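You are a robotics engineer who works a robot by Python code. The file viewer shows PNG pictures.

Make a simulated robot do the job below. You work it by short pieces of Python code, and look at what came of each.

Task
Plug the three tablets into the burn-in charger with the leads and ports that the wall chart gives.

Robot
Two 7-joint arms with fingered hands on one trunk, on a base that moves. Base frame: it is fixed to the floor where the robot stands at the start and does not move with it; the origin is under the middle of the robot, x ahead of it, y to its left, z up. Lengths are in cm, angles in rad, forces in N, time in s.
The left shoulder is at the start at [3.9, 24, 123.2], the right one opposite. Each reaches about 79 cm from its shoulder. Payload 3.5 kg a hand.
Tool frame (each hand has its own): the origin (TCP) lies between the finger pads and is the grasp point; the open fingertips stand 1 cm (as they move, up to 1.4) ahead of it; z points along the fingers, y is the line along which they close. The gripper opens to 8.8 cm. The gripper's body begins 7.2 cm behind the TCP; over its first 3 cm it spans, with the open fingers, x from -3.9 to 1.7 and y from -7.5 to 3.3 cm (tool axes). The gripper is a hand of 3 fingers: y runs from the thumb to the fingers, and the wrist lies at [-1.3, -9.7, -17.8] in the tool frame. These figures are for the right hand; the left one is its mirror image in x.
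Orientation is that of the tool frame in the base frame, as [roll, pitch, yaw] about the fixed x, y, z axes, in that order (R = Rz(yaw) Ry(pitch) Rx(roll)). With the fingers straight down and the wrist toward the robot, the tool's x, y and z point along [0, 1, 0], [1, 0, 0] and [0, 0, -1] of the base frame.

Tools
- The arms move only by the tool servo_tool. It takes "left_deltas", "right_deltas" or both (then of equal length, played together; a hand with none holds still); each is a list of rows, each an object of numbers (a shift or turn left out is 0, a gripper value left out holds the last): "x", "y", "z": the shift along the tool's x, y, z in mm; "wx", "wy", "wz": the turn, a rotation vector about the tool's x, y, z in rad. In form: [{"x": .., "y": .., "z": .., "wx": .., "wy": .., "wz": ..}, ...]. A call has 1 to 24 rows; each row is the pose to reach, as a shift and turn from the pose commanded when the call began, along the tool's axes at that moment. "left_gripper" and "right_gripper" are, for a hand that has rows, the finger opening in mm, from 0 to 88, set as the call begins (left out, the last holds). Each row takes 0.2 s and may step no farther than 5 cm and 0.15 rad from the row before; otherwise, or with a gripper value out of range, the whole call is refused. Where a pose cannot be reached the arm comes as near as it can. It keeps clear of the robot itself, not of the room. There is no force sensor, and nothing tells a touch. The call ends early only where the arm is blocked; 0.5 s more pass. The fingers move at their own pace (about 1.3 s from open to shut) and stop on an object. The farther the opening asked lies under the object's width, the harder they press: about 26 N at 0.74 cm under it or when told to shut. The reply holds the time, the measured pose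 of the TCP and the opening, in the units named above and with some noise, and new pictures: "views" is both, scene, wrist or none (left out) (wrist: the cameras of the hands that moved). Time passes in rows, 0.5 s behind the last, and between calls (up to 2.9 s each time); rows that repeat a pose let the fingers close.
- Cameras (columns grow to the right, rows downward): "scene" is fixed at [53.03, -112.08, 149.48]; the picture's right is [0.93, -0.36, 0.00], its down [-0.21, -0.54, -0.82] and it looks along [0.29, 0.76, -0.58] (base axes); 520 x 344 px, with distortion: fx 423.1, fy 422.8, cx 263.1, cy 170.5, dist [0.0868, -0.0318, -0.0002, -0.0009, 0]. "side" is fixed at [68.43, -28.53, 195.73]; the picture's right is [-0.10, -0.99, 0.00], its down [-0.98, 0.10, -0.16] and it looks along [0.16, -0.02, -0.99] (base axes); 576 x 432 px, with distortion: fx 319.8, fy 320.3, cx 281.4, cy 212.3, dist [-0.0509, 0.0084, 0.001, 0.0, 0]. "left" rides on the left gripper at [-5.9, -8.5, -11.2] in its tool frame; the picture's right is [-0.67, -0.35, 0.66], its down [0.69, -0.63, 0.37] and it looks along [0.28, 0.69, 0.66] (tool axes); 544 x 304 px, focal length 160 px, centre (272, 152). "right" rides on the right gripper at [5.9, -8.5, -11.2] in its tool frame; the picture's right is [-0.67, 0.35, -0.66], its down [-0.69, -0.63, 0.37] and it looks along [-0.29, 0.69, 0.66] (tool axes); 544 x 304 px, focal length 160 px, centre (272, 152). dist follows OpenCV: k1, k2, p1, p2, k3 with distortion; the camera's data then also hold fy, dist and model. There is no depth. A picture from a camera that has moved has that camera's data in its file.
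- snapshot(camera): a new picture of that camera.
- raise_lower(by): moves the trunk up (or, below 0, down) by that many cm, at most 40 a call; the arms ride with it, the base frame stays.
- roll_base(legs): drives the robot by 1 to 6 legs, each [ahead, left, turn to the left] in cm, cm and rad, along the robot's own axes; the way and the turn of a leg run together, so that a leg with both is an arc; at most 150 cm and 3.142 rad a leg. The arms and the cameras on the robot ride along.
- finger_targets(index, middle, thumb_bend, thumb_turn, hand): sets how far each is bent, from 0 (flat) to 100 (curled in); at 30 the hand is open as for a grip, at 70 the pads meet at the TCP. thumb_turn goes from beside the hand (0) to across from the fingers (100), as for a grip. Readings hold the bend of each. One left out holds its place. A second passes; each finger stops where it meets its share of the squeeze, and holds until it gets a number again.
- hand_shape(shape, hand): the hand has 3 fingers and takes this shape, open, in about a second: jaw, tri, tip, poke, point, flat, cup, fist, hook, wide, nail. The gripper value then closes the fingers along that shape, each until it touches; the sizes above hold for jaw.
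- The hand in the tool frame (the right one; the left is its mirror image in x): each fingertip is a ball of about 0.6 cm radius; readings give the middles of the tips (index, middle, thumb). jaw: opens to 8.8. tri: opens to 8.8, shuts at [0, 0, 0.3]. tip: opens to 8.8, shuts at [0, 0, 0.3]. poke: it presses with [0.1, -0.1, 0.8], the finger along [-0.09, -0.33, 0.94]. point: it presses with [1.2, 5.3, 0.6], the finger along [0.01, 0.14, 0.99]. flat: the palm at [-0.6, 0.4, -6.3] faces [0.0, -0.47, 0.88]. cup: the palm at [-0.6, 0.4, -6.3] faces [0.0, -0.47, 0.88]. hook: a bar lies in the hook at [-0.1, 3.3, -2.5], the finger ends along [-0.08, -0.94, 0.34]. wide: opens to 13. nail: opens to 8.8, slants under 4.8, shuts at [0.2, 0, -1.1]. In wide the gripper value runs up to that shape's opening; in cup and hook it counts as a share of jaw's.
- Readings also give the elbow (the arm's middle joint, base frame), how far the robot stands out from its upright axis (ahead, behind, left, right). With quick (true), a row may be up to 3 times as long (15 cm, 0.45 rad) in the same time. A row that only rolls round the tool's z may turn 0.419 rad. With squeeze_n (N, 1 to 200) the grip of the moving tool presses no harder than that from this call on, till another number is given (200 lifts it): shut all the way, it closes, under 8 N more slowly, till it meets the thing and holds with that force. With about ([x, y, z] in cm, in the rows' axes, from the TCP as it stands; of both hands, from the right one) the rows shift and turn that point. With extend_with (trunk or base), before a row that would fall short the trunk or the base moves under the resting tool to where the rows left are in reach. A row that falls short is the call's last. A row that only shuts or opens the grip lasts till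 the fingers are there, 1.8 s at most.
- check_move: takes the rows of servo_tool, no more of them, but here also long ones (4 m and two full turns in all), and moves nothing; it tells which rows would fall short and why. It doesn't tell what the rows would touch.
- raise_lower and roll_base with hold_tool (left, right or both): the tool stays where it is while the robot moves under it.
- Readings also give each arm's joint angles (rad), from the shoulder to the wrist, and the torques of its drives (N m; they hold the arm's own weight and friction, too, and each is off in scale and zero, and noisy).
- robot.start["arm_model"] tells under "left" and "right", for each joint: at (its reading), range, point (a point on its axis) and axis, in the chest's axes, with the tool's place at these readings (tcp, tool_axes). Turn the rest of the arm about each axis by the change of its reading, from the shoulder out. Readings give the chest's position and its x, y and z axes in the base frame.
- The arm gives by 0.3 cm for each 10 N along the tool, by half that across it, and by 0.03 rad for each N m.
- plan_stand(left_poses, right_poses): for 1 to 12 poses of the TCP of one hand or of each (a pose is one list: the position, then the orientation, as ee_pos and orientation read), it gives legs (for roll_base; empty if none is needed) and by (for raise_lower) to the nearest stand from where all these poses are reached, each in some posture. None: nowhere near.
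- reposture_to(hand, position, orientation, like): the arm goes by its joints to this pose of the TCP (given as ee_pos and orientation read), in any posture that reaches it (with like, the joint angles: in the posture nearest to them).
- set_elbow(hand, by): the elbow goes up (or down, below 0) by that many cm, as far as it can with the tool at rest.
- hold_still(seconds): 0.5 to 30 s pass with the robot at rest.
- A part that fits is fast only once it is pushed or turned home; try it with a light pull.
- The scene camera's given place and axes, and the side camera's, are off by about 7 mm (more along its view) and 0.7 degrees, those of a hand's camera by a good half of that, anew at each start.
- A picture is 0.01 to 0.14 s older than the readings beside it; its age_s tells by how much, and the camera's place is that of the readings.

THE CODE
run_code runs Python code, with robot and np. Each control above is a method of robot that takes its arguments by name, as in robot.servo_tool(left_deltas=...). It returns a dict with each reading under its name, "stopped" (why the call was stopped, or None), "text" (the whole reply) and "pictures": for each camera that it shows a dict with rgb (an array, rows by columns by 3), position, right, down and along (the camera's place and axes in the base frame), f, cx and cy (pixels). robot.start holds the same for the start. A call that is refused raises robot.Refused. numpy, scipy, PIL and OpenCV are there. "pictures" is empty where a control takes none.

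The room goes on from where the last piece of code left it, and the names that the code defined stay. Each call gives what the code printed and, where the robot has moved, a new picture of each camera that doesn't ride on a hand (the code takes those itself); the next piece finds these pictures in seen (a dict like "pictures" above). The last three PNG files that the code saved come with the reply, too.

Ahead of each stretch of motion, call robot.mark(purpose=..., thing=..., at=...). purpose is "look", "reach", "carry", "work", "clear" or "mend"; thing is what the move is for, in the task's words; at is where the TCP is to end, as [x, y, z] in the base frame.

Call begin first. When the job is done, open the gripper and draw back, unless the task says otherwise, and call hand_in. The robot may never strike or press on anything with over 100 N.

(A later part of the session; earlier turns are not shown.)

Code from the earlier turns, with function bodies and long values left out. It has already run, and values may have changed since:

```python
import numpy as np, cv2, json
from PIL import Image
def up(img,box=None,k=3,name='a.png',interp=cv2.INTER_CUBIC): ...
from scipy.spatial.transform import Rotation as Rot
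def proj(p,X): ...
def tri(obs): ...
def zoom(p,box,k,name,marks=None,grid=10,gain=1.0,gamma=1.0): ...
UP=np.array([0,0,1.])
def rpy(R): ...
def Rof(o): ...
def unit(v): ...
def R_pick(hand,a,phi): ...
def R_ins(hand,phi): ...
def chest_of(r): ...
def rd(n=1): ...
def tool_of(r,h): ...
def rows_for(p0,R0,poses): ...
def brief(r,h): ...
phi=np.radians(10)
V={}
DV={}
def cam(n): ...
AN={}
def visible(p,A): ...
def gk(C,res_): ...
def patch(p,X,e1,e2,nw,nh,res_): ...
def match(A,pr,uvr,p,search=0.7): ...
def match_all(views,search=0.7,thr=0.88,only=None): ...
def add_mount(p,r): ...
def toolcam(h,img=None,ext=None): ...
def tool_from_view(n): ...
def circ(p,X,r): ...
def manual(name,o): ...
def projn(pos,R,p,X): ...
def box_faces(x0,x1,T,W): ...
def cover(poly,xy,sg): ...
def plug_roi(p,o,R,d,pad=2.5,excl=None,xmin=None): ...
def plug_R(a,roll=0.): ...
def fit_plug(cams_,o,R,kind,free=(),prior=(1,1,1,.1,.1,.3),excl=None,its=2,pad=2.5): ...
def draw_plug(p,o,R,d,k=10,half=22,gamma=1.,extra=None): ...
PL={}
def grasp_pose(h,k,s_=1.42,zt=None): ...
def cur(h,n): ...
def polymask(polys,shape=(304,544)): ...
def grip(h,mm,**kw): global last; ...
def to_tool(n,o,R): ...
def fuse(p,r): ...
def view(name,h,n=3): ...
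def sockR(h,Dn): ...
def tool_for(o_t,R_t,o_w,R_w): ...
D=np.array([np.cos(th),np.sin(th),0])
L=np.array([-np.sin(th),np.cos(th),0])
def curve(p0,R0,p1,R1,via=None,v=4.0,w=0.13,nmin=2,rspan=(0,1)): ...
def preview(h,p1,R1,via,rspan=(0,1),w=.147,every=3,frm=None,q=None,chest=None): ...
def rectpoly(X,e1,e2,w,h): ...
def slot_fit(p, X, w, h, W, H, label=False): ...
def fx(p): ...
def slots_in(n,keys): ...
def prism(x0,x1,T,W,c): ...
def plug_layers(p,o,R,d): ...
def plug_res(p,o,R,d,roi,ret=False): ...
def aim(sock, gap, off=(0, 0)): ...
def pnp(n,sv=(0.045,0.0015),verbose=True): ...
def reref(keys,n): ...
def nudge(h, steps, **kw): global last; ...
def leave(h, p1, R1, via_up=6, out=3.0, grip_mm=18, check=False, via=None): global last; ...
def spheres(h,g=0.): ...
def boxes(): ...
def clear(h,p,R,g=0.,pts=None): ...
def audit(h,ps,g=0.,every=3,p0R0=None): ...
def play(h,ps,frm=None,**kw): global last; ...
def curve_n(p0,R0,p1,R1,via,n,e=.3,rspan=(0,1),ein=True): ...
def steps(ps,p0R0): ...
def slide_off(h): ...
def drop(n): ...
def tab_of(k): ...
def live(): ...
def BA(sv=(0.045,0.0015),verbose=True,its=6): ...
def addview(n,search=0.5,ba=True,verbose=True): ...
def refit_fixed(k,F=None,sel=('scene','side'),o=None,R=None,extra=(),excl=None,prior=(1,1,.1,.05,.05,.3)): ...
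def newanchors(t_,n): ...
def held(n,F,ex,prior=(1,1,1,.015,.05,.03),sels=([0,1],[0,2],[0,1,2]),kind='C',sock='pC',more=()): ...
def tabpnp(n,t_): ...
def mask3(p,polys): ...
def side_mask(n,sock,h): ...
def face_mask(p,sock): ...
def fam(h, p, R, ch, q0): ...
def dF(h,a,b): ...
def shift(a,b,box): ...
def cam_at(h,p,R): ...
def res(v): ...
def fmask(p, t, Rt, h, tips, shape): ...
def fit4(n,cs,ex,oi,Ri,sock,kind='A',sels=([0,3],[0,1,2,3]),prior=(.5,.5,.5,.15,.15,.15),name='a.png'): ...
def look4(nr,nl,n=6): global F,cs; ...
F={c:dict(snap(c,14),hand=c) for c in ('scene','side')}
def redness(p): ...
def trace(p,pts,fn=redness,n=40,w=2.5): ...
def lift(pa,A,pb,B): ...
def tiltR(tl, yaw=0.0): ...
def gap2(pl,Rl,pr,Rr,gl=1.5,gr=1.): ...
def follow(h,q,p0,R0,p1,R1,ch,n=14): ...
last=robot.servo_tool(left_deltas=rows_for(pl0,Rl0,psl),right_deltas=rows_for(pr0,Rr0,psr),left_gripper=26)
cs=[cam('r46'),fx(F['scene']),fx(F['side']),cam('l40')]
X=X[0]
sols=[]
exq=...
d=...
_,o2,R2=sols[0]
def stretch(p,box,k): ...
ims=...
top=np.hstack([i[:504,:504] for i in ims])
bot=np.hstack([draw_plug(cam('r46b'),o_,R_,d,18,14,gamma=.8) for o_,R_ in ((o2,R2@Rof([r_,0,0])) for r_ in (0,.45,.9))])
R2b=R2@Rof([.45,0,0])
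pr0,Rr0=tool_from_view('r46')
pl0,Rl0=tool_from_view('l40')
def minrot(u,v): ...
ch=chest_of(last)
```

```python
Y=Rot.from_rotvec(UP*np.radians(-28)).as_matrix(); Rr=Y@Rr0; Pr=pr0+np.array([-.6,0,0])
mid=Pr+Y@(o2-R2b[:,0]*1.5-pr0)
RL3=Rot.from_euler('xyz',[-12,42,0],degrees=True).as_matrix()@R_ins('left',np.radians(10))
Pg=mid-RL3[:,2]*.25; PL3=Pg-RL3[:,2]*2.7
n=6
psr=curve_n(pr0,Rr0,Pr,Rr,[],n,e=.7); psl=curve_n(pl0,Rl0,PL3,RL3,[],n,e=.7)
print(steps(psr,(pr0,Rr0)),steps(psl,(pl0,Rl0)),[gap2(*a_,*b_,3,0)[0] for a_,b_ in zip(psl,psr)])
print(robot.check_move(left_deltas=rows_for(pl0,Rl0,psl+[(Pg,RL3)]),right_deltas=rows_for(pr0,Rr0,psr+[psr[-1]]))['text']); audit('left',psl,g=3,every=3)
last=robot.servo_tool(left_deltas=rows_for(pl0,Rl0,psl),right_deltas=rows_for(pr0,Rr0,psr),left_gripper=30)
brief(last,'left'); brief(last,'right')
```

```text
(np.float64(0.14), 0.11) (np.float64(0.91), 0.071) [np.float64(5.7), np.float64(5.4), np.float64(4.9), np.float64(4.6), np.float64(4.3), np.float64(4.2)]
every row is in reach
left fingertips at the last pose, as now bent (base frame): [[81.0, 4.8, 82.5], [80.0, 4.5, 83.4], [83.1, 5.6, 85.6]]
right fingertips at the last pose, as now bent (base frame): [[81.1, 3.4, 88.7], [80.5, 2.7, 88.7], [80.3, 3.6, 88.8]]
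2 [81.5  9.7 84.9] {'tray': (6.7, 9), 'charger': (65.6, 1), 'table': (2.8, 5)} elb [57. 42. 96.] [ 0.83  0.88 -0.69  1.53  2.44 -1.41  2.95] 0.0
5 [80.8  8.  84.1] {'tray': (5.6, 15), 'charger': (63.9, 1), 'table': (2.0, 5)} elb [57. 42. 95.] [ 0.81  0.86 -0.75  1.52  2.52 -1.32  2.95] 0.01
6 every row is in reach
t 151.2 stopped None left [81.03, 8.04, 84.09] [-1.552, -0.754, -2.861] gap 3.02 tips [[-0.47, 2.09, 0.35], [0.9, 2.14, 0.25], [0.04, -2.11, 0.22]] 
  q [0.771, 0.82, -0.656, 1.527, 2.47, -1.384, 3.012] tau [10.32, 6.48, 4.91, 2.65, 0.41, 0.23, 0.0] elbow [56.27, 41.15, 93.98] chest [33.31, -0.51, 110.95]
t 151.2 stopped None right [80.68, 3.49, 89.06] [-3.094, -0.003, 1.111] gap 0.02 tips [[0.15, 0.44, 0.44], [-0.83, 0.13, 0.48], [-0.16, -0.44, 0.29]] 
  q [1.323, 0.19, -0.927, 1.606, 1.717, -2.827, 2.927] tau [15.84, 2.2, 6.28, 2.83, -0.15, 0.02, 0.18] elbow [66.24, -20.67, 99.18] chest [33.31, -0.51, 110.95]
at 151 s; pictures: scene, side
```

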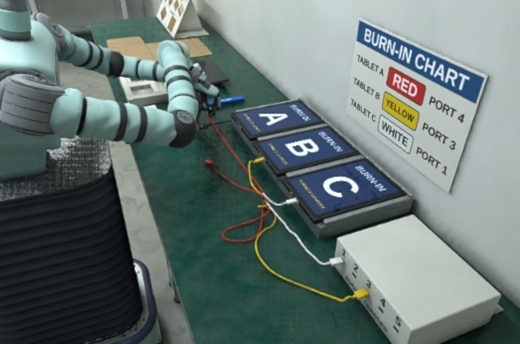

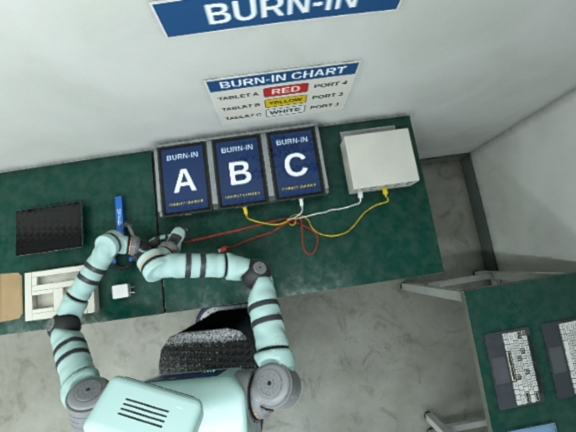

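```python
look4('r47','l41',8)
for n_ in ('r47','l41'): addview(n_,ba=False)
cs=[cam('r47'),fx(F['scene']),fx(F['side']),cam('l41')]
t,Rt=tool_from_view('r47'); o0=t+Y@(o2-pr0); R0_=Y@R2b
Image.fromarray(np.hstack([draw_plug(p,o0,R0_,d,k_,h_,gamma=.7) for p,h_,k_ in ((cs[0],28,10),(cs[1],20,14),(cs[3],28,10))])).save('a.png')
up(V['l41']['rgb'],None,2,'b.png')
```

```text
r47 ['w02', 'w03', 'w11', 'w12', 'w13', 'w20', 'w21', 'w22', 'w23', 'w30', 'w31', 'w32', 'w33', 'w40', 'w41', 'w42', 'w43'] [-0.001  0.003 -0.006  0.    -0.001 -0.   ]
l41 [] [0. 0. 0. 0. 0. 0.]
at 151 s; pictures: a.png, b.png
```

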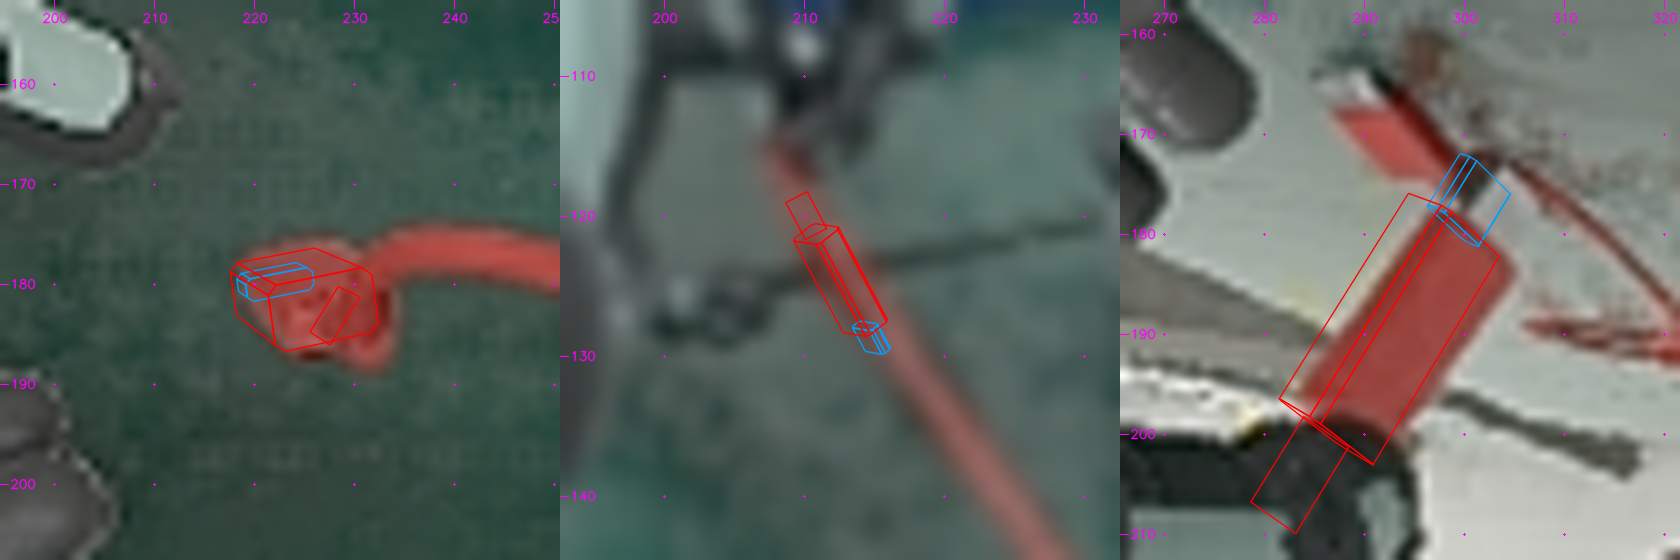

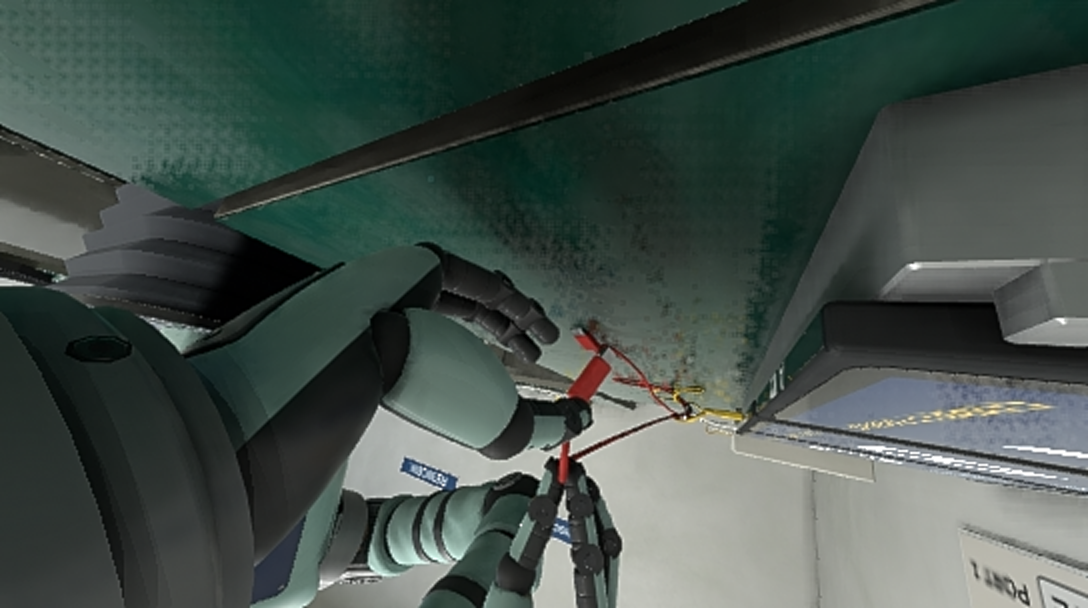

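```python
exq=[polymask([[(229,176),(236,173),(262,178),(262,184),(240,179),(235,181),(233.5,188),(229,188)]]),polymask([[(285,160),(299,160),(299,176),(288,174)],[(303,170),(325,170),(325,200),(306,195)],[(270,199),(288,198),(293,201),(296,205),(294,215),(270,215)]])]
o3,R3,d,sd,c=fit_plug([cs[0],cs[3]],o0,R0_,'C',prior=(.5,.5,.5,.04,.1,.1),its=4,excl=exq); print(o3.round(2),R3.round(2),sd.round(2))
Image.fromarray(np.hstack([draw_plug(p,o3,R3,d,10,28,gamma=.7) for p in (cs[0],cs[3])])).save('a.png')
pl0,Rl0=tool_from_view('l41')
c_=-Rl0[:,1]; M=minrot(R3[:,1],c_); a_=Rl0.T@(M@R3[:,0]); print('turn',np.degrees(np.arccos(R3[:,1]@c_)),'phi',np.degrees(np.arctan2(a_[2],-a_[0])))
mid=o3-R3[:,0]*1.55; Pg=mid-Rl0[:,2]*.22; print(Pg.round(2),(Rl0.T@(Pg-pl0)).round(2),clear('left',Pg,Rl0,3))
for tp in last['left_fingertips']: print((R3.T@(Pg+Rl0@np.array(tp)-o3)).round(2))
ps=curve_n(pl0,Rl0,Pg,Rl0,[],3,e=.8)
play('left',ps,frm=(pl0,Rl0))
look4('r48','l42',6)
Image.fromarray(np.hstack([draw_plug(p,o3,R3,d,10,30,gamma=.7) for p in (cs[0],cs[3])])).save('b.png')
```

```text
[82.28  4.78 82.72] [[ 0.42  0.59  0.69]
 [-0.16  0.79 -0.59]
 [-0.89  0.14  0.43]] [0.02 0.03 0.03 0.04 0.01 0.02]
turn 49.159864076239025 phi 6.702670425463835
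[81.56  5.24 84.1 ] [0.16 0.24 2.84] {'tray': (2.9, 15), 'charger': (61.1, 1), 'table': (2.0, 5)}
[-0.25 -1.22 -1.2 ]
[-1.45 -1.85 -1.4 ]
[-2.45  1.36  1.34]
t 152.3 stopped None left [81.5, 5.13, 84.12] [-1.553, -0.754, -2.859] gap 3.02 tips [[-0.47, 2.09, 0.35], [0.9, 2.14, 0.25], [0.04, -2.11, 0.22]] 
  q [0.826, 0.778, -0.712, 1.51, 2.435, -1.325, 3.021] tau [10.48, 5.39, 4.9, 2.84, 0.32, 0.24, 0.02] elbow [57.71, 39.67, 93.77] chest [33.35, -0.53, 110.9]
  err [-0.06 -0.11  0.02] [ 0.    -0.001 -0.001]
at 152 s; pictures: scene, side, a.png, b.png
```

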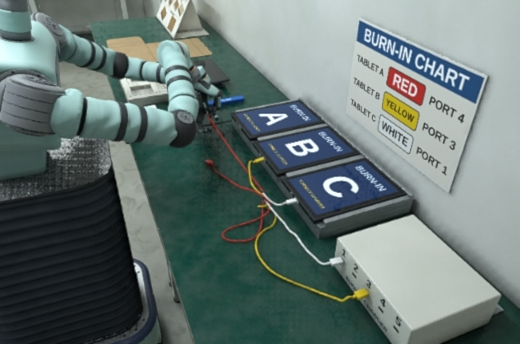

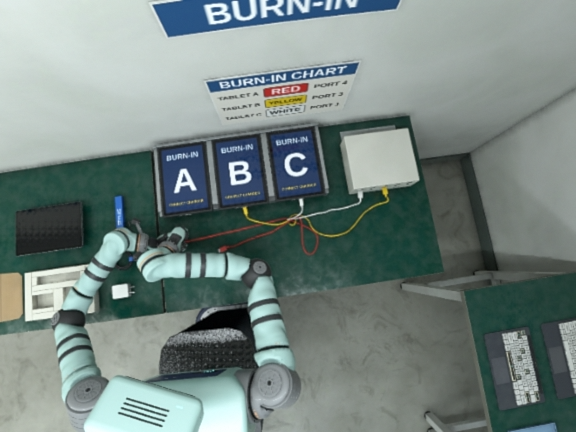

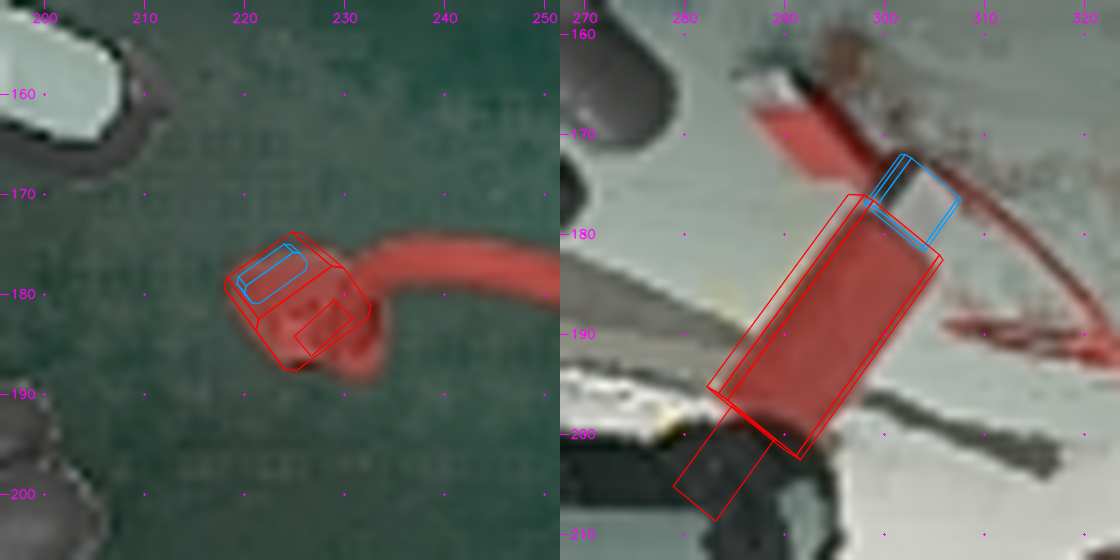

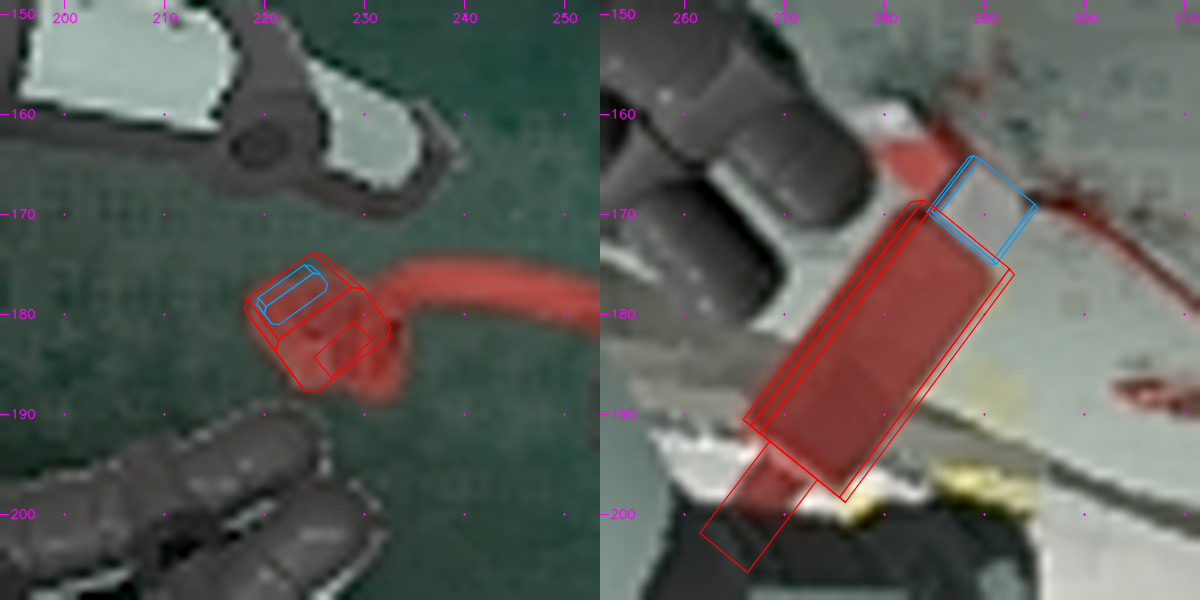

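```python
last=robot.servo_tool(left_deltas=[{}]*7,left_gripper=0,squeeze_n=14); brief(last,'left'); brief(last,'right')
```

```text
t 154.8 stopped None left [81.5, 5.17, 84.11] [-1.553, -0.754, -2.859] gap 0.33 tips [[-0.56, 0.72, 0.31], [0.91, 0.53, 0.26], [-0.05, -0.83, 0.25]] 
  q [0.826, 0.778, -0.712, 1.51, 2.433, -1.323, 3.021] tau [10.66, 5.84, 4.65, 2.82, 0.41, 0.24, 0.02] elbow [57.71, 39.67, 93.77] chest [33.34, -0.52, 110.9]
t 154.8 stopped None right [80.68, 3.49, 89.07] [-3.094, -0.003, 1.111] gap 0.02 tips [[0.15, 0.44, 0.44], [-0.83, 0.13, 0.48], [-0.16, -0.44, 0.29]] 
  q [1.328, 0.192, -0.929, 1.606, 1.724, -2.829, 2.932] tau [15.42, 2.09, 6.33, 2.54, -0.23, 0.01, 0.14] elbow [66.33, -20.35, 99.1] chest [33.34, -0.52, 110.9]
at 155 s; pictures: scene, side
```

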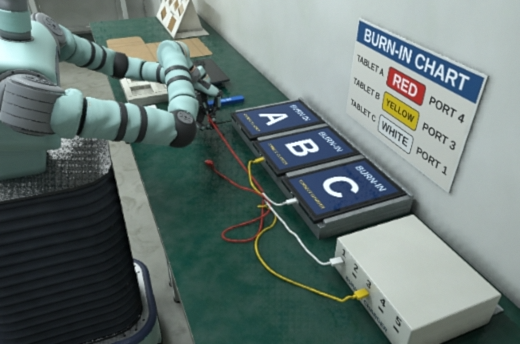

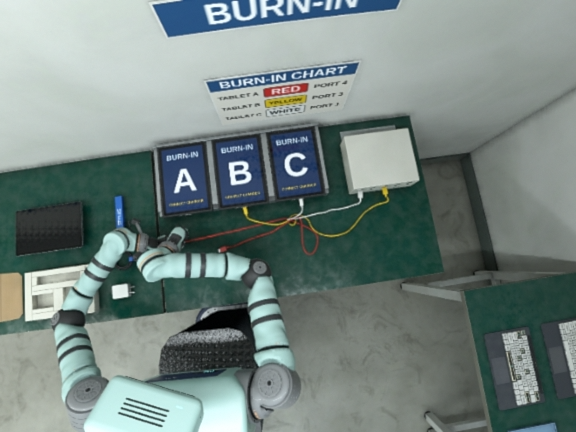

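```python
look4('r49','l43',6)
t,Rt=tool_from_view('l43')
R_t=np.array([[-np.cos(phi),0,-np.sin(phi)],[0,1,0],[np.sin(phi),0,-np.cos(phi)]]); o_t=np.array([-1.52,0,.5])
Image.fromarray(np.vstack([np.hstack([draw_plug(p,t+Rt@o_t,Rt@R_t,d,10,30,gamma=.7) for p in (cs[0],cs[3])]),np.hstack([zoom(cs[0],(195,150,255,210),10,None,gamma=.7,grid=0),zoom(cs[3],(250,150,310,210),10,None,gamma=.7,grid=0)])])).save('a.png')
```

```text
at 155 s; pictures: a.png
```

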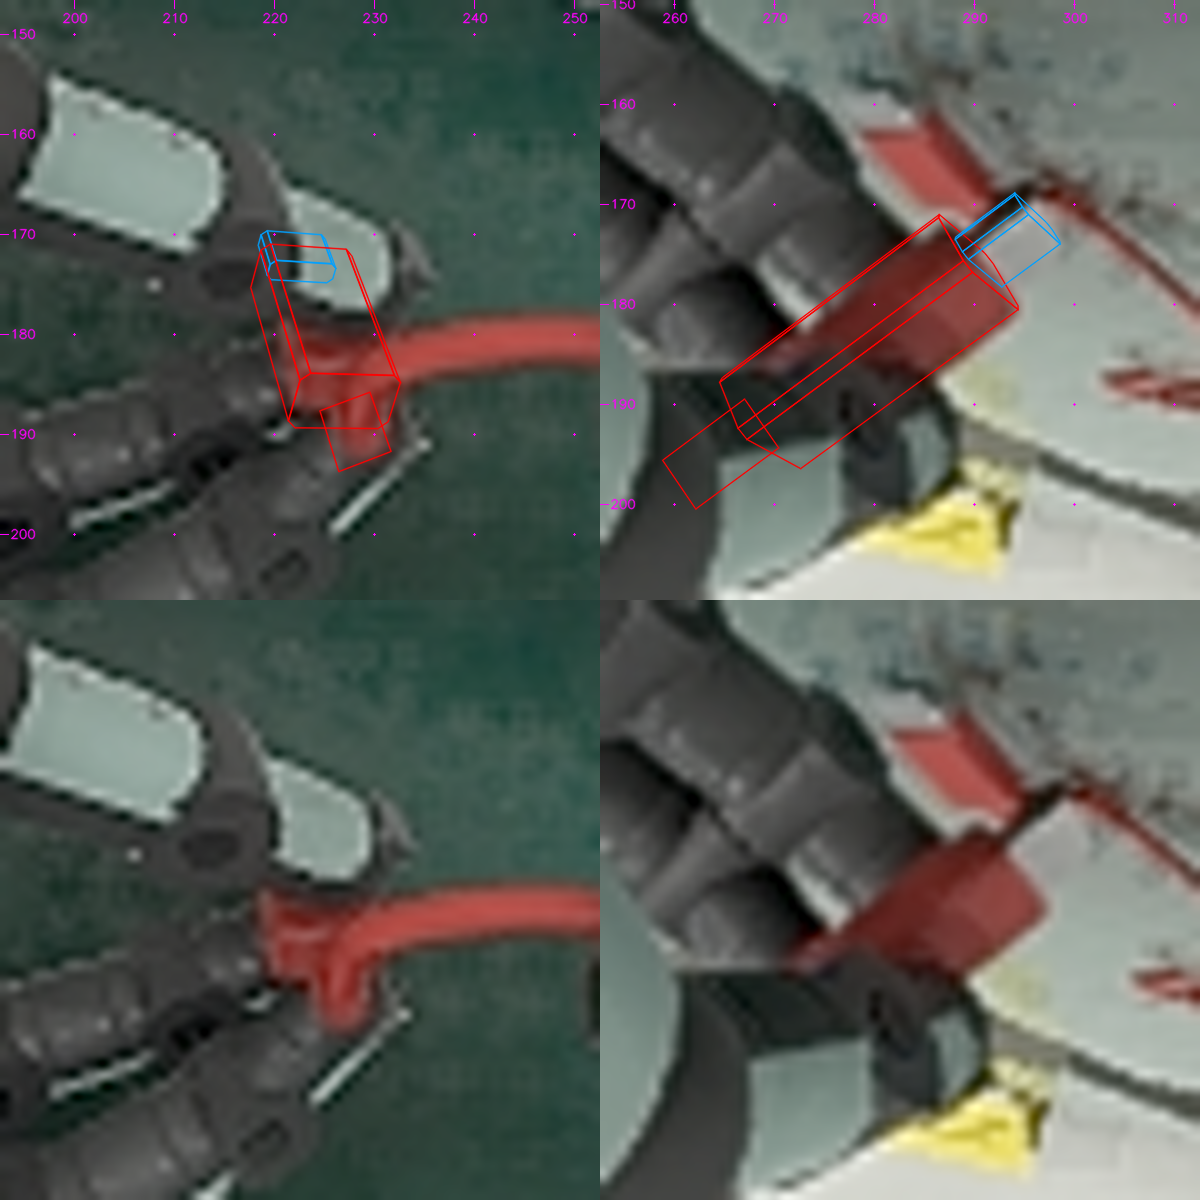

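```python
exL5=polymask([[(250,160),(277,165),(285,173),(276,180),(272,184),(278,185),(284,186),(288,190),(288,215),(250,215)],[(276,155),(300,155),(310,170),(310,174),(296,168),(292,168.5),(287,171),(279,168)]])
exRR=polymask([[(190,150),(240,150),(240,179),(222,179),(218,181),(190,181)],[(228,179),(260,176),(260,185),(233,186),(230,194),(226,194),(226,184)]])
o2,R2,d,sd,c=fit_plug([cs[3]],t+Rt@o_t,Rt@R_t,'C',prior=(.3,.02,.3,.05,.15,.08),its=4,excl=[exL5])
o_t,R_t=to_tool('l43',o2,R2); print(o_t.round(2),R_t.round(2))
im1=draw_plug(cs[3],o2,R2,d,14,20,gamma=.7)
sols=[]
cc=[cs[1],cs[2],cs[3],cam('l42')]
for r_ in (np.pi/2,-np.pi/2+.3):
    oA,RA_,dA,sd,c=fit_plug(cc[:3],np.array([76.8,-6.6,78.43]),plug_R([-.4,.9,0],r_),'A',prior=(1,1,.1,.2,.1,.3),its=3); print(oA.round(2),np.degrees(rpy(RA_)).round(0),c); sols.append((c,oA,RA_))
sols.sort(key=lambda s:s[0]); _,oA,RA_=sols[0]; PL['rA']=(oA,RA_,dA)
Image.fromarray(np.hstack([im1]+[draw_plug(p,oA,RA_,dA,14,20,gamma=.7) for p in cc[:2]])).save('a.png')
ch0=chest_of(last); by0=last['robot x, y, heading'][1]; X4=AN['port4']['X']
qR=np.array([0.41,1.255,-0.145,2.224,1.417,-1.482,1.309])
for by in (-44,-38,-32,-50):
    ch=(ch0[0]+[.6,by-by0,0],ch0[1])
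    for ph in (0,10):
        R1=R_pick('right',D,np.radians(ph)); q,pts,w=follow('right',qR,np.array([78,by-29,90.]),R_pick('right',[0,1,0],phi),X4-D*7,R1,ch)
        q2,pts2,w2=follow('right',q,X4-D*7,R1,X4-D*1.6,R1,ch,5); print(by,ph,q.round(2),pts[3].round(0),w,'|',q2.round(2),pts2[3].round(0),w2,clear('right',X4-D*1.9,R1,1.)['charger'])
```

```text
[-1.57 -0.    0.56] [[-0.95  0.12 -0.28]
 [ 0.13  0.99  0.01]
 [ 0.28 -0.03 -0.96]]
[76.22 -6.81 78.49] [ 86.   9. 108.] 546.5746518342357
[76.51 -6.84 78.51] [-50.   3. 127.] 666.9420027887954
-44 0 [ 2.09  0.7  -2.47  1.55  2.12 -1.34  2.95] [ 68. -73. 122.] 0.02 | [ 1.98  0.63 -2.41  1.24  2.21 -1.42  2.78] [ 69. -72. 119.] 0.0 (0.2, 5)
-44 10 [ 0.72  0.36 -0.21  1.69  0.99 -2.81  2.95] [ 57. -75.  87.] 2.24 | [ 0.9   0.38 -0.26  1.41  0.98 -2.69  2.89] [ 61. -74.  91.] 1.62 (0.7, 5)
-38 0 [ 1.93  0.96 -2.24  1.57  1.93 -1.52  2.95] [ 66. -75. 119.] 0.02 | [ 1.85  0.84 -2.17  1.26  2.   -1.54  2.77] [ 68. -72. 117.] 0.0 (0.2, 5)
-38 10 [ 0.7   0.53 -0.19  1.69  1.16 -2.81  2.95] [ 56. -74.  89.] 0.36 | [ 0.89  0.6  -0.35  1.42  1.09 -2.53  2.83] [ 61. -74.  93.] 0.0 (0.7, 5)
-32 0 [ 1.02  1.06 -0.85  1.53  1.63 -2.36  2.95] [ 59. -77. 103.] 0.04 | [ 1.13  0.91 -0.85  1.22  1.46 -2.25  2.74] [ 62. -73. 102.] 0.0 (0.2, 5)
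-32 10 [ 0.75  0.92 -0.46  1.66  1.34 -2.45  2.93] [ 56. -77.  96.] 0.0 | [ 0.92  0.84 -0.52  1.39  1.18 -2.27  2.74] [ 60. -74.  97.] 0.0 (0.7, 5)
-50 0 [ 2.14  0.51 -2.52  1.5   2.29 -1.31  2.95] [ 68. -73. 123.] 0.11 | [ 2.03  0.46 -2.47  1.18  2.37 -1.42  2.8 ] [ 69. -73. 119.] 0.0 (0.2, 5)
-50 10 [ 0.76 -0.02 -0.04  1.63  0.53 -2.8   2.71] [ 57. -70.  86.] 3.16 | [ 0.93  0.09 -0.08  1.36  0.57 -2.63  2.72] [ 61. -72.  90.] 0.0 (0.7, 5)
at 155 s; pictures: a.png
```

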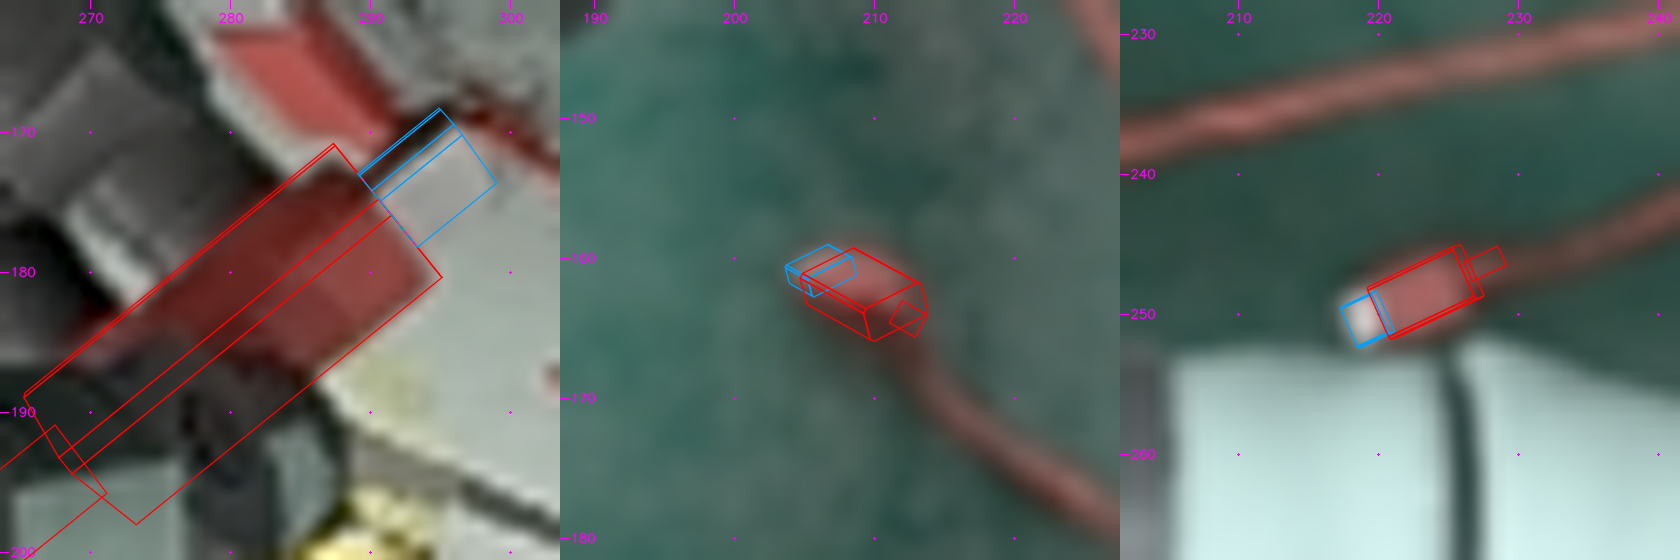

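```python
print(last['text'][:1500])
look4('r50','l44',6)
up(np.vstack([V['l44']['rgb'],V['r50']['rgb']]),None,2,'a.png')
up(F['side']['rgb'],(100,60,480,330),3,'b.png')
up(F['scene']['rgb'],(60,30,460,300),3,'c.png')
```

```text
t: 154.8
left_ee_pos: [81.5, 5.17, 84.11]
left_orientation: [-1.553, -0.754, -2.859]
left_finger_gap: 0.33
left_shape: jaw
left_bend: [70.0, 70.0, 68.0, 100.0]
left_fingertips: [[-0.56, 0.72, 0.31], [0.91, 0.53, 0.26], [-0.05, -0.83, 0.25]]
left_joint angles: [0.826, 0.778, -0.712, 1.51, 2.433, -1.323, 3.021]
left_joint torques: [10.66, 5.84, 4.65, 2.82, 0.41, 0.24, 0.02]
left_elbow: [57.71, 39.67, 93.77]
right_ee_pos: [80.68, 3.49, 89.07]
right_orientation: [-3.094, -0.003, 1.111]
right_finger_gap: 0.02
right_shape: jaw
right_bend: [68.0, 71.0, 70.0, 100.0]
right_fingertips: [[0.15, 0.44, 0.44], [-0.83, 0.13, 0.48], [-0.16, -0.44, 0.29]]
right_joint angles: [1.328, 0.192, -0.929, 1.606, 1.724, -2.829, 2.932]
right_joint torques: [15.42, 2.09, 6.33, 2.54, -0.23, 0.01, 0.14]
right_elbow: [66.33, -20.35, 99.1]
left joints allow a turn about the tool's z of: [6.283, -0.175]
trunk travel left (down, up): [-18.8, 26.6]
robot x, y, heading: [30.04, -0.58, -0.003]
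stands out: [60.1, 25.9, 48.4, 30.2]
chest position: [33.34, -0.52, 110.9]
chest axes: [[0.9817, -0.0048, -0.1905], [0.0047, 1.0, -0.0009], [0.1905, 0.0, 0.9817]]
at 155 s; pictures: a.png, b.png, c.png
```

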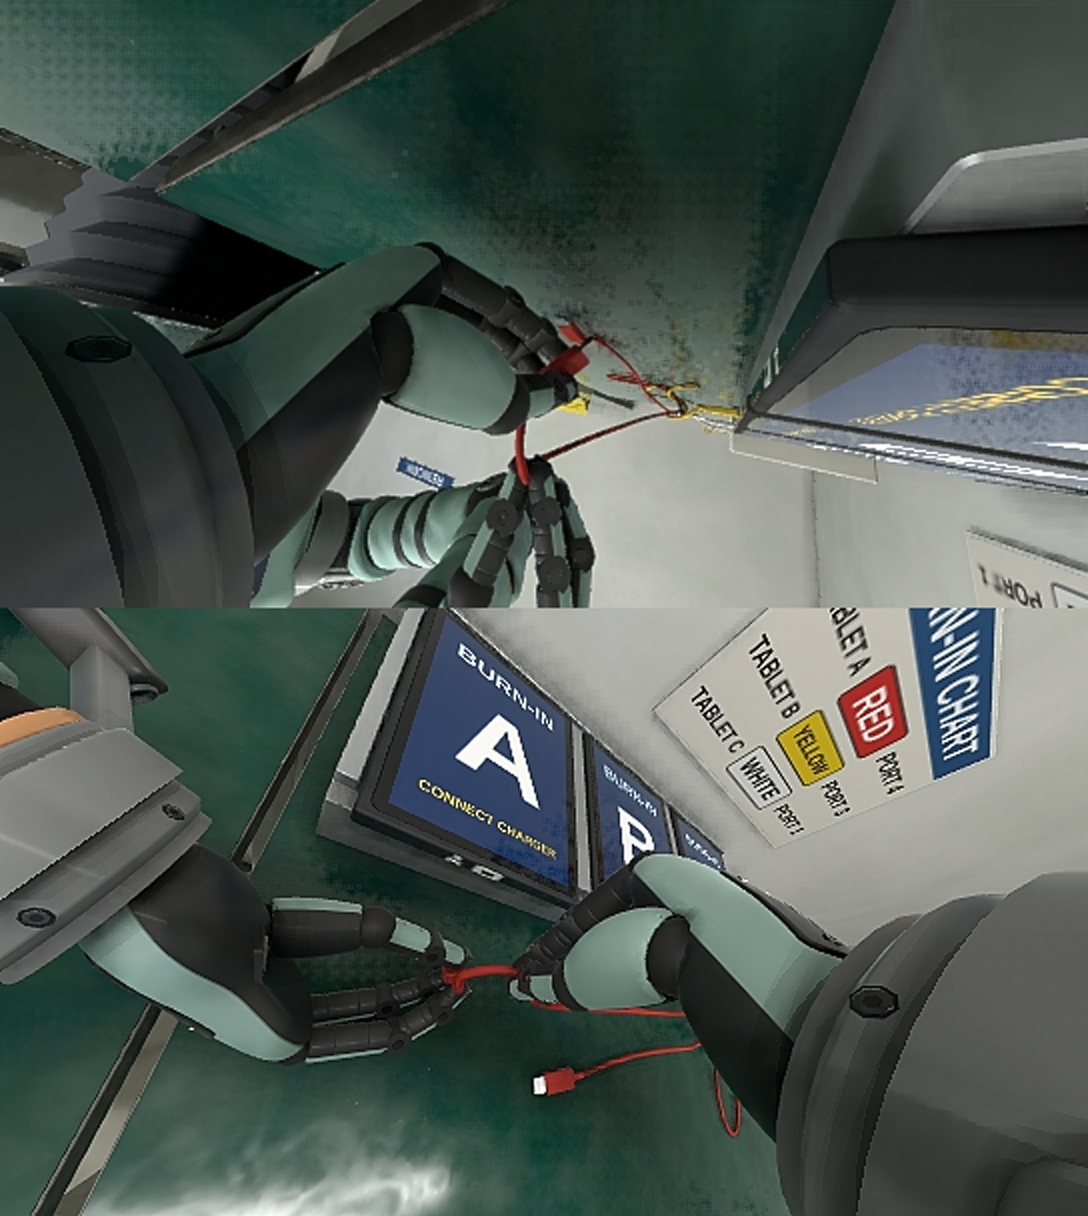

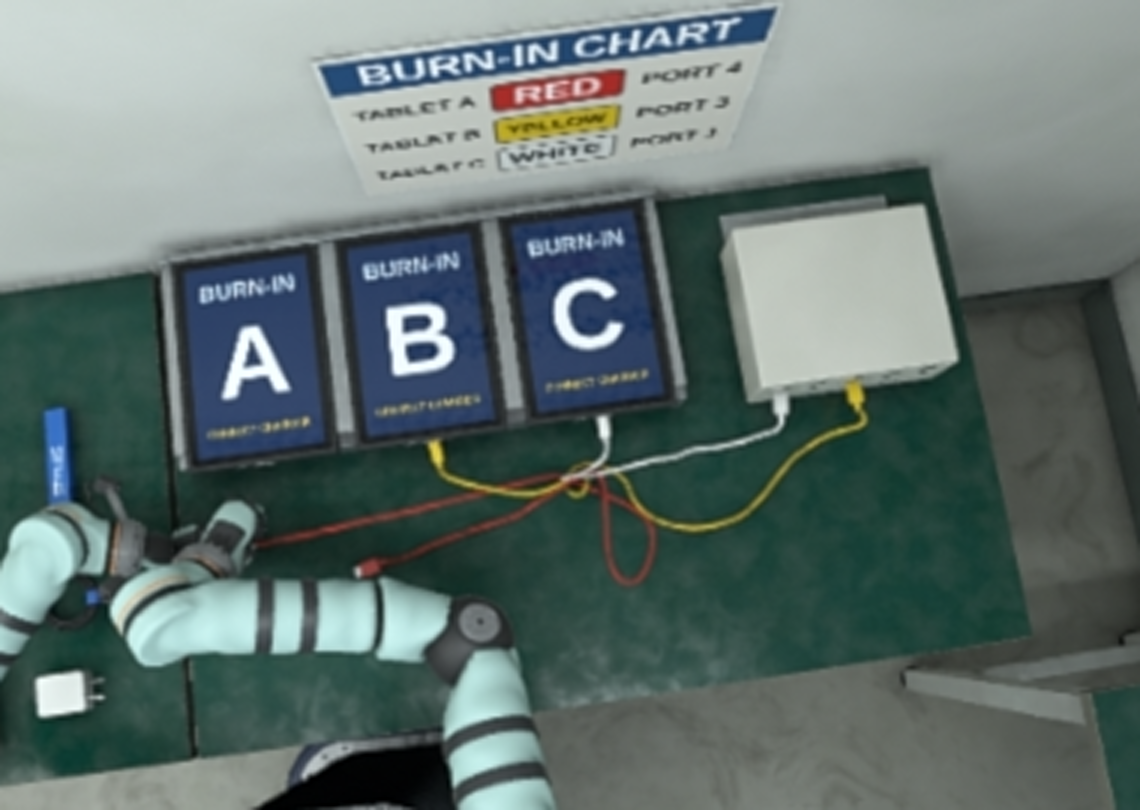

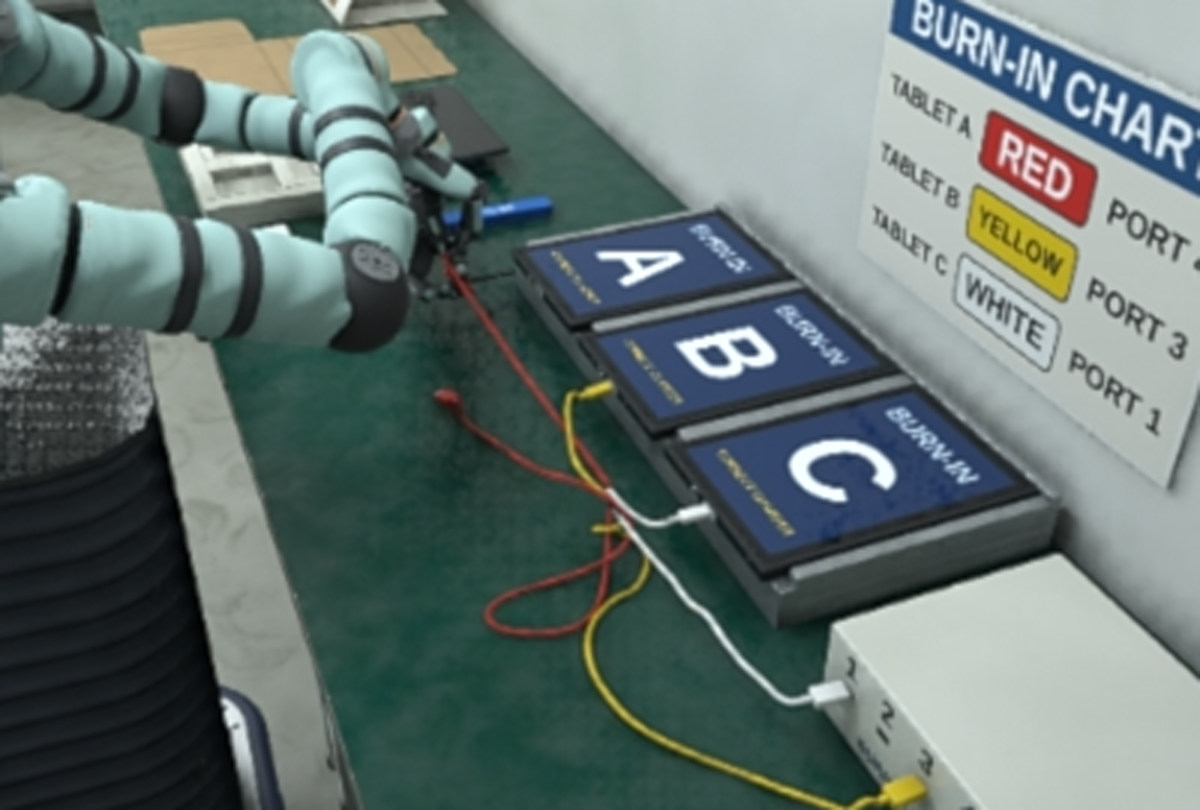

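```python
AN['pA']['X']=AN['pA']['X']-L*0.15
pl,Rl=tool_of(last,'left'); pr,Rr=tool_of(last,'right')
pL1,RL1=aim('pA',2.4)
print(pL1.round(2),Rot.from_matrix(RL1).as_euler('xyz').round(3),np.degrees(Rot.from_matrix(RL1@Rl.T).as_rotvec()).round(1))
oA,RA,dA=PL['rA']; aA=unit([RA[0,0],RA[1,0],0]); print('az',np.degrees(np.arctan2(aA[1],aA[0])))
RR1=R_pick('right',aA,np.radians(5)); pR1=oA-aA*1.1+UP*6.5
N=12
psR=[(pr+UP*.15,Rr),(pr+UP*.8,Rr)]+curve_n(pr+UP*.8,Rr,pR1,RR1,[pr+[-.5,-1,4],pR1+[1,2,5]],N,e=.4,rspan=(.1,1))
psL=[(pl,Rl)]*4+curve_n(pl,Rl,pL1,RL1,[],N-2,e=.5)
print(steps(psR,(pr,Rr)),steps(psL,(pl,Rl)))
print([gap2(a[0],a[1],b[0],b[1],.4,2.)[0] for a,b in zip(psL,psR)])
audit('right',psR,2.); audit('left',psL,.4)
print(robot.check_move(left_deltas=rows_for(pl,Rl,psL),right_deltas=rows_for(pr,Rr,psR))['text'])
c_=cam_at('right',pR1,RR1); print(c_['position'].round(1),proj(c_,np.array([AN['pA']['X'],AN['pB']['X'],oA])).round(0))
```

```text
[85.7   3.02 82.53] [-1.543  0.123 -2.817] [ 14.5 -48.1   2.4]
az 108.34293224067923
(np.float64(1.75), 0.089) (np.float64(0.63), 0.112)
[np.float64(3.3), np.float64(3.9), np.float64(4.4), np.float64(5.0), np.float64(5.6), np.float64(6.2), np.float64(6.8), np.float64(7.5), np.float64(8.3), np.float64(9.0), np.float64(9.5), np.float64(9.9), np.float64(10.2), np.float64(10.3)]
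2 [80.6  3.3 90.4] {'tray': (9.1, 3), 'charger': (39.4, 16), 'table': (11.4, 1)} elb [ 67. -21. 101.] [ 1.37  0.23 -0.95  1.62  1.78 -2.81  2.95] 0.03
5 [79.8  1.  91.2] {'tray': (10.3, 3), 'charger': (37.2, 16), 'table': (12.2, 1)} elb [ 66. -24.  97.] [ 1.24  0.28 -0.83  1.8   1.67 -2.81  2.71] 0.01
8 [78.3 -3.3 89.8] {'tray': (10.6, 3), 'charger': (35.7, 16), 'table': (8.4, 16)} elb [ 62. -28.  92.] [ 0.99  0.34 -0.66  2.03  1.36 -2.55  2.11] 0.0
11 [77.  -6.8 86.8] {'tray': (10.2, 4), 'charger': (34.8, 16), 'table': (6.5, 16)} elb [ 58. -34.  90.] [ 0.82  0.5  -0.61  2.15  1.19 -2.14  1.61] 0.0
13 [76.6 -7.8 85. ] {'tray': (9.9, 6), 'charger': (35.3, 16), 'table': (6.0, 16)} elb [ 56. -36.  89.] [ 0.75  0.56 -0.59  2.16  1.13 -1.95  1.4 ] 0.0
14 every row is in reach
2 [81.5  5.2 84.1] {'tray': (2.9, 15), 'charger': (61.1, 1), 'table': (2.5, 7)} elb [59. 40. 95.] [ 0.88  0.82 -0.81  1.5   2.49 -1.26  2.95] 0.0
5 [82.1  4.9 83.9] {'tray': (3.1, 15), 'charger': (60.7, 1), 'table': (2.1, 7)} elb [58. 40. 95.] [ 0.87  0.82 -0.8   1.53  2.37 -1.18  2.9 ] 0.0
8 [83.6  4.1 83.3] {'tray': (4.1, 15), 'charger': (59.7, 1), 'table': (1.5, 7)} elb [58. 40. 95.] [ 0.85  0.81 -0.8   1.61  2.06 -1.01  2.8 ] 0.0
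11 [85.1  3.3 82.8] {'tray': (3.5, 0), 'charger': (58.7, 1), 'table': (1.1, 7)} elb [58. 40. 94.] [ 0.83  0.78 -0.81  1.66  1.71 -0.84  2.73] 0.0
13 [85.7  3.  82.5] {'tray': (2.7, 3), 'charger': (58.4, 1), 'table': (0.7, 8)} elb [57. 40. 93.] [ 0.81  0.76 -0.81  1.68  1.55 -0.78  2.71] 0.0
14 every row is in reach
every row is in reach
left fingertips at the last pose, as now bent (base frame): [[86.5, 2.9, 81.9], [85.0, 2.5, 81.9], [85.7, 2.8, 83.3]]
right fingertips at the last pose, as now bent (base frame): [[76.9, -7.6, 84.7], [77.0, -8.5, 84.6], [76.2, -8.0, 84.8]]
[67.  -5.8 96.7] [[267.  89.]
 [340. 188.]
 [229. 192.]]
at 155 s; pictures: scene, side
```

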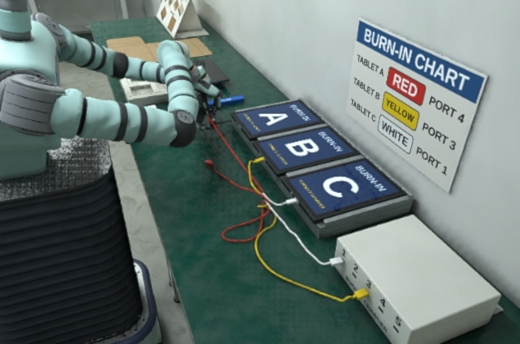

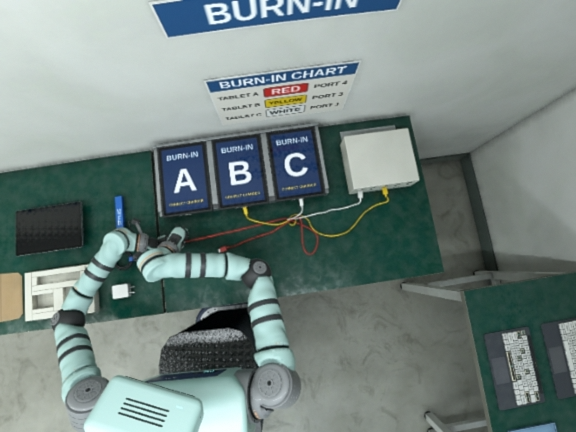

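```python
def play2(psL,psR,**kw):
    global last
    pl,Rl=tool_of(last,'left'); pr,Rr=tool_of(last,'right')
    last=robot.servo_tool(left_deltas=rows_for(pl,Rl,psL),right_deltas=rows_for(pr,Rr,psR),**kw)
    for h,ps in (('left',psL),('right',psR)):
        brief(last,h); p,R=tool_of(last,h); print('  err',(p-ps[-1][0]).round(2),Rot.from_matrix(R@ps[-1][1].T).as_rotvec().round(3))
robot.mark(purpose='carry',thing='red lead small plug to tablet A',at=[float(x) for x in pL1])
play2(psL,psR,right_gripper=26)
look4('r51','l45',6)
up(np.vstack([V['l45']['rgb'],V['r51']['rgb']]),None,2,'a.png')
```

```text
t 158.8 stopped None left [85.81, 2.94, 82.5] [-1.543, 0.124, -2.82] gap 0.31 tips [[-0.57, 0.59, 0.2], [0.9, 0.49, 0.21], [-0.05, -0.83, 0.25]] 
  q [0.747, 0.705, -0.698, 1.679, 1.532, -0.885, 2.707] tau [10.2, 4.74, 4.61, 3.49, 0.09, 0.41, -0.02] elbow [56.3, 38.56, 91.47] chest [33.37, -0.58, 110.88]
  err [ 0.11 -0.08 -0.03] [ 0.    -0.001 -0.003]
t 158.8 stopped None right [76.62, -7.92, 85.07] [-3.138, -0.086, 1.884] gap 2.65 tips [[0.54, 1.84, 0.29], [-0.84, 1.9, 0.36], [-0.02, -1.99, 0.23]] 
  q [0.939, 0.763, -0.827, 2.178, 1.171, -1.765, 1.569] tau [11.45, 4.61, 6.57, 2.21, -0.21, 0.33, 0.09] elbow [59.78, -39.91, 95.73] chest [33.37, -0.58, 110.88]
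  err [ 0.05 -0.07  0.08] [-0.002  0.003 -0.007]
at 159 s; pictures: scene, side, a.png
```

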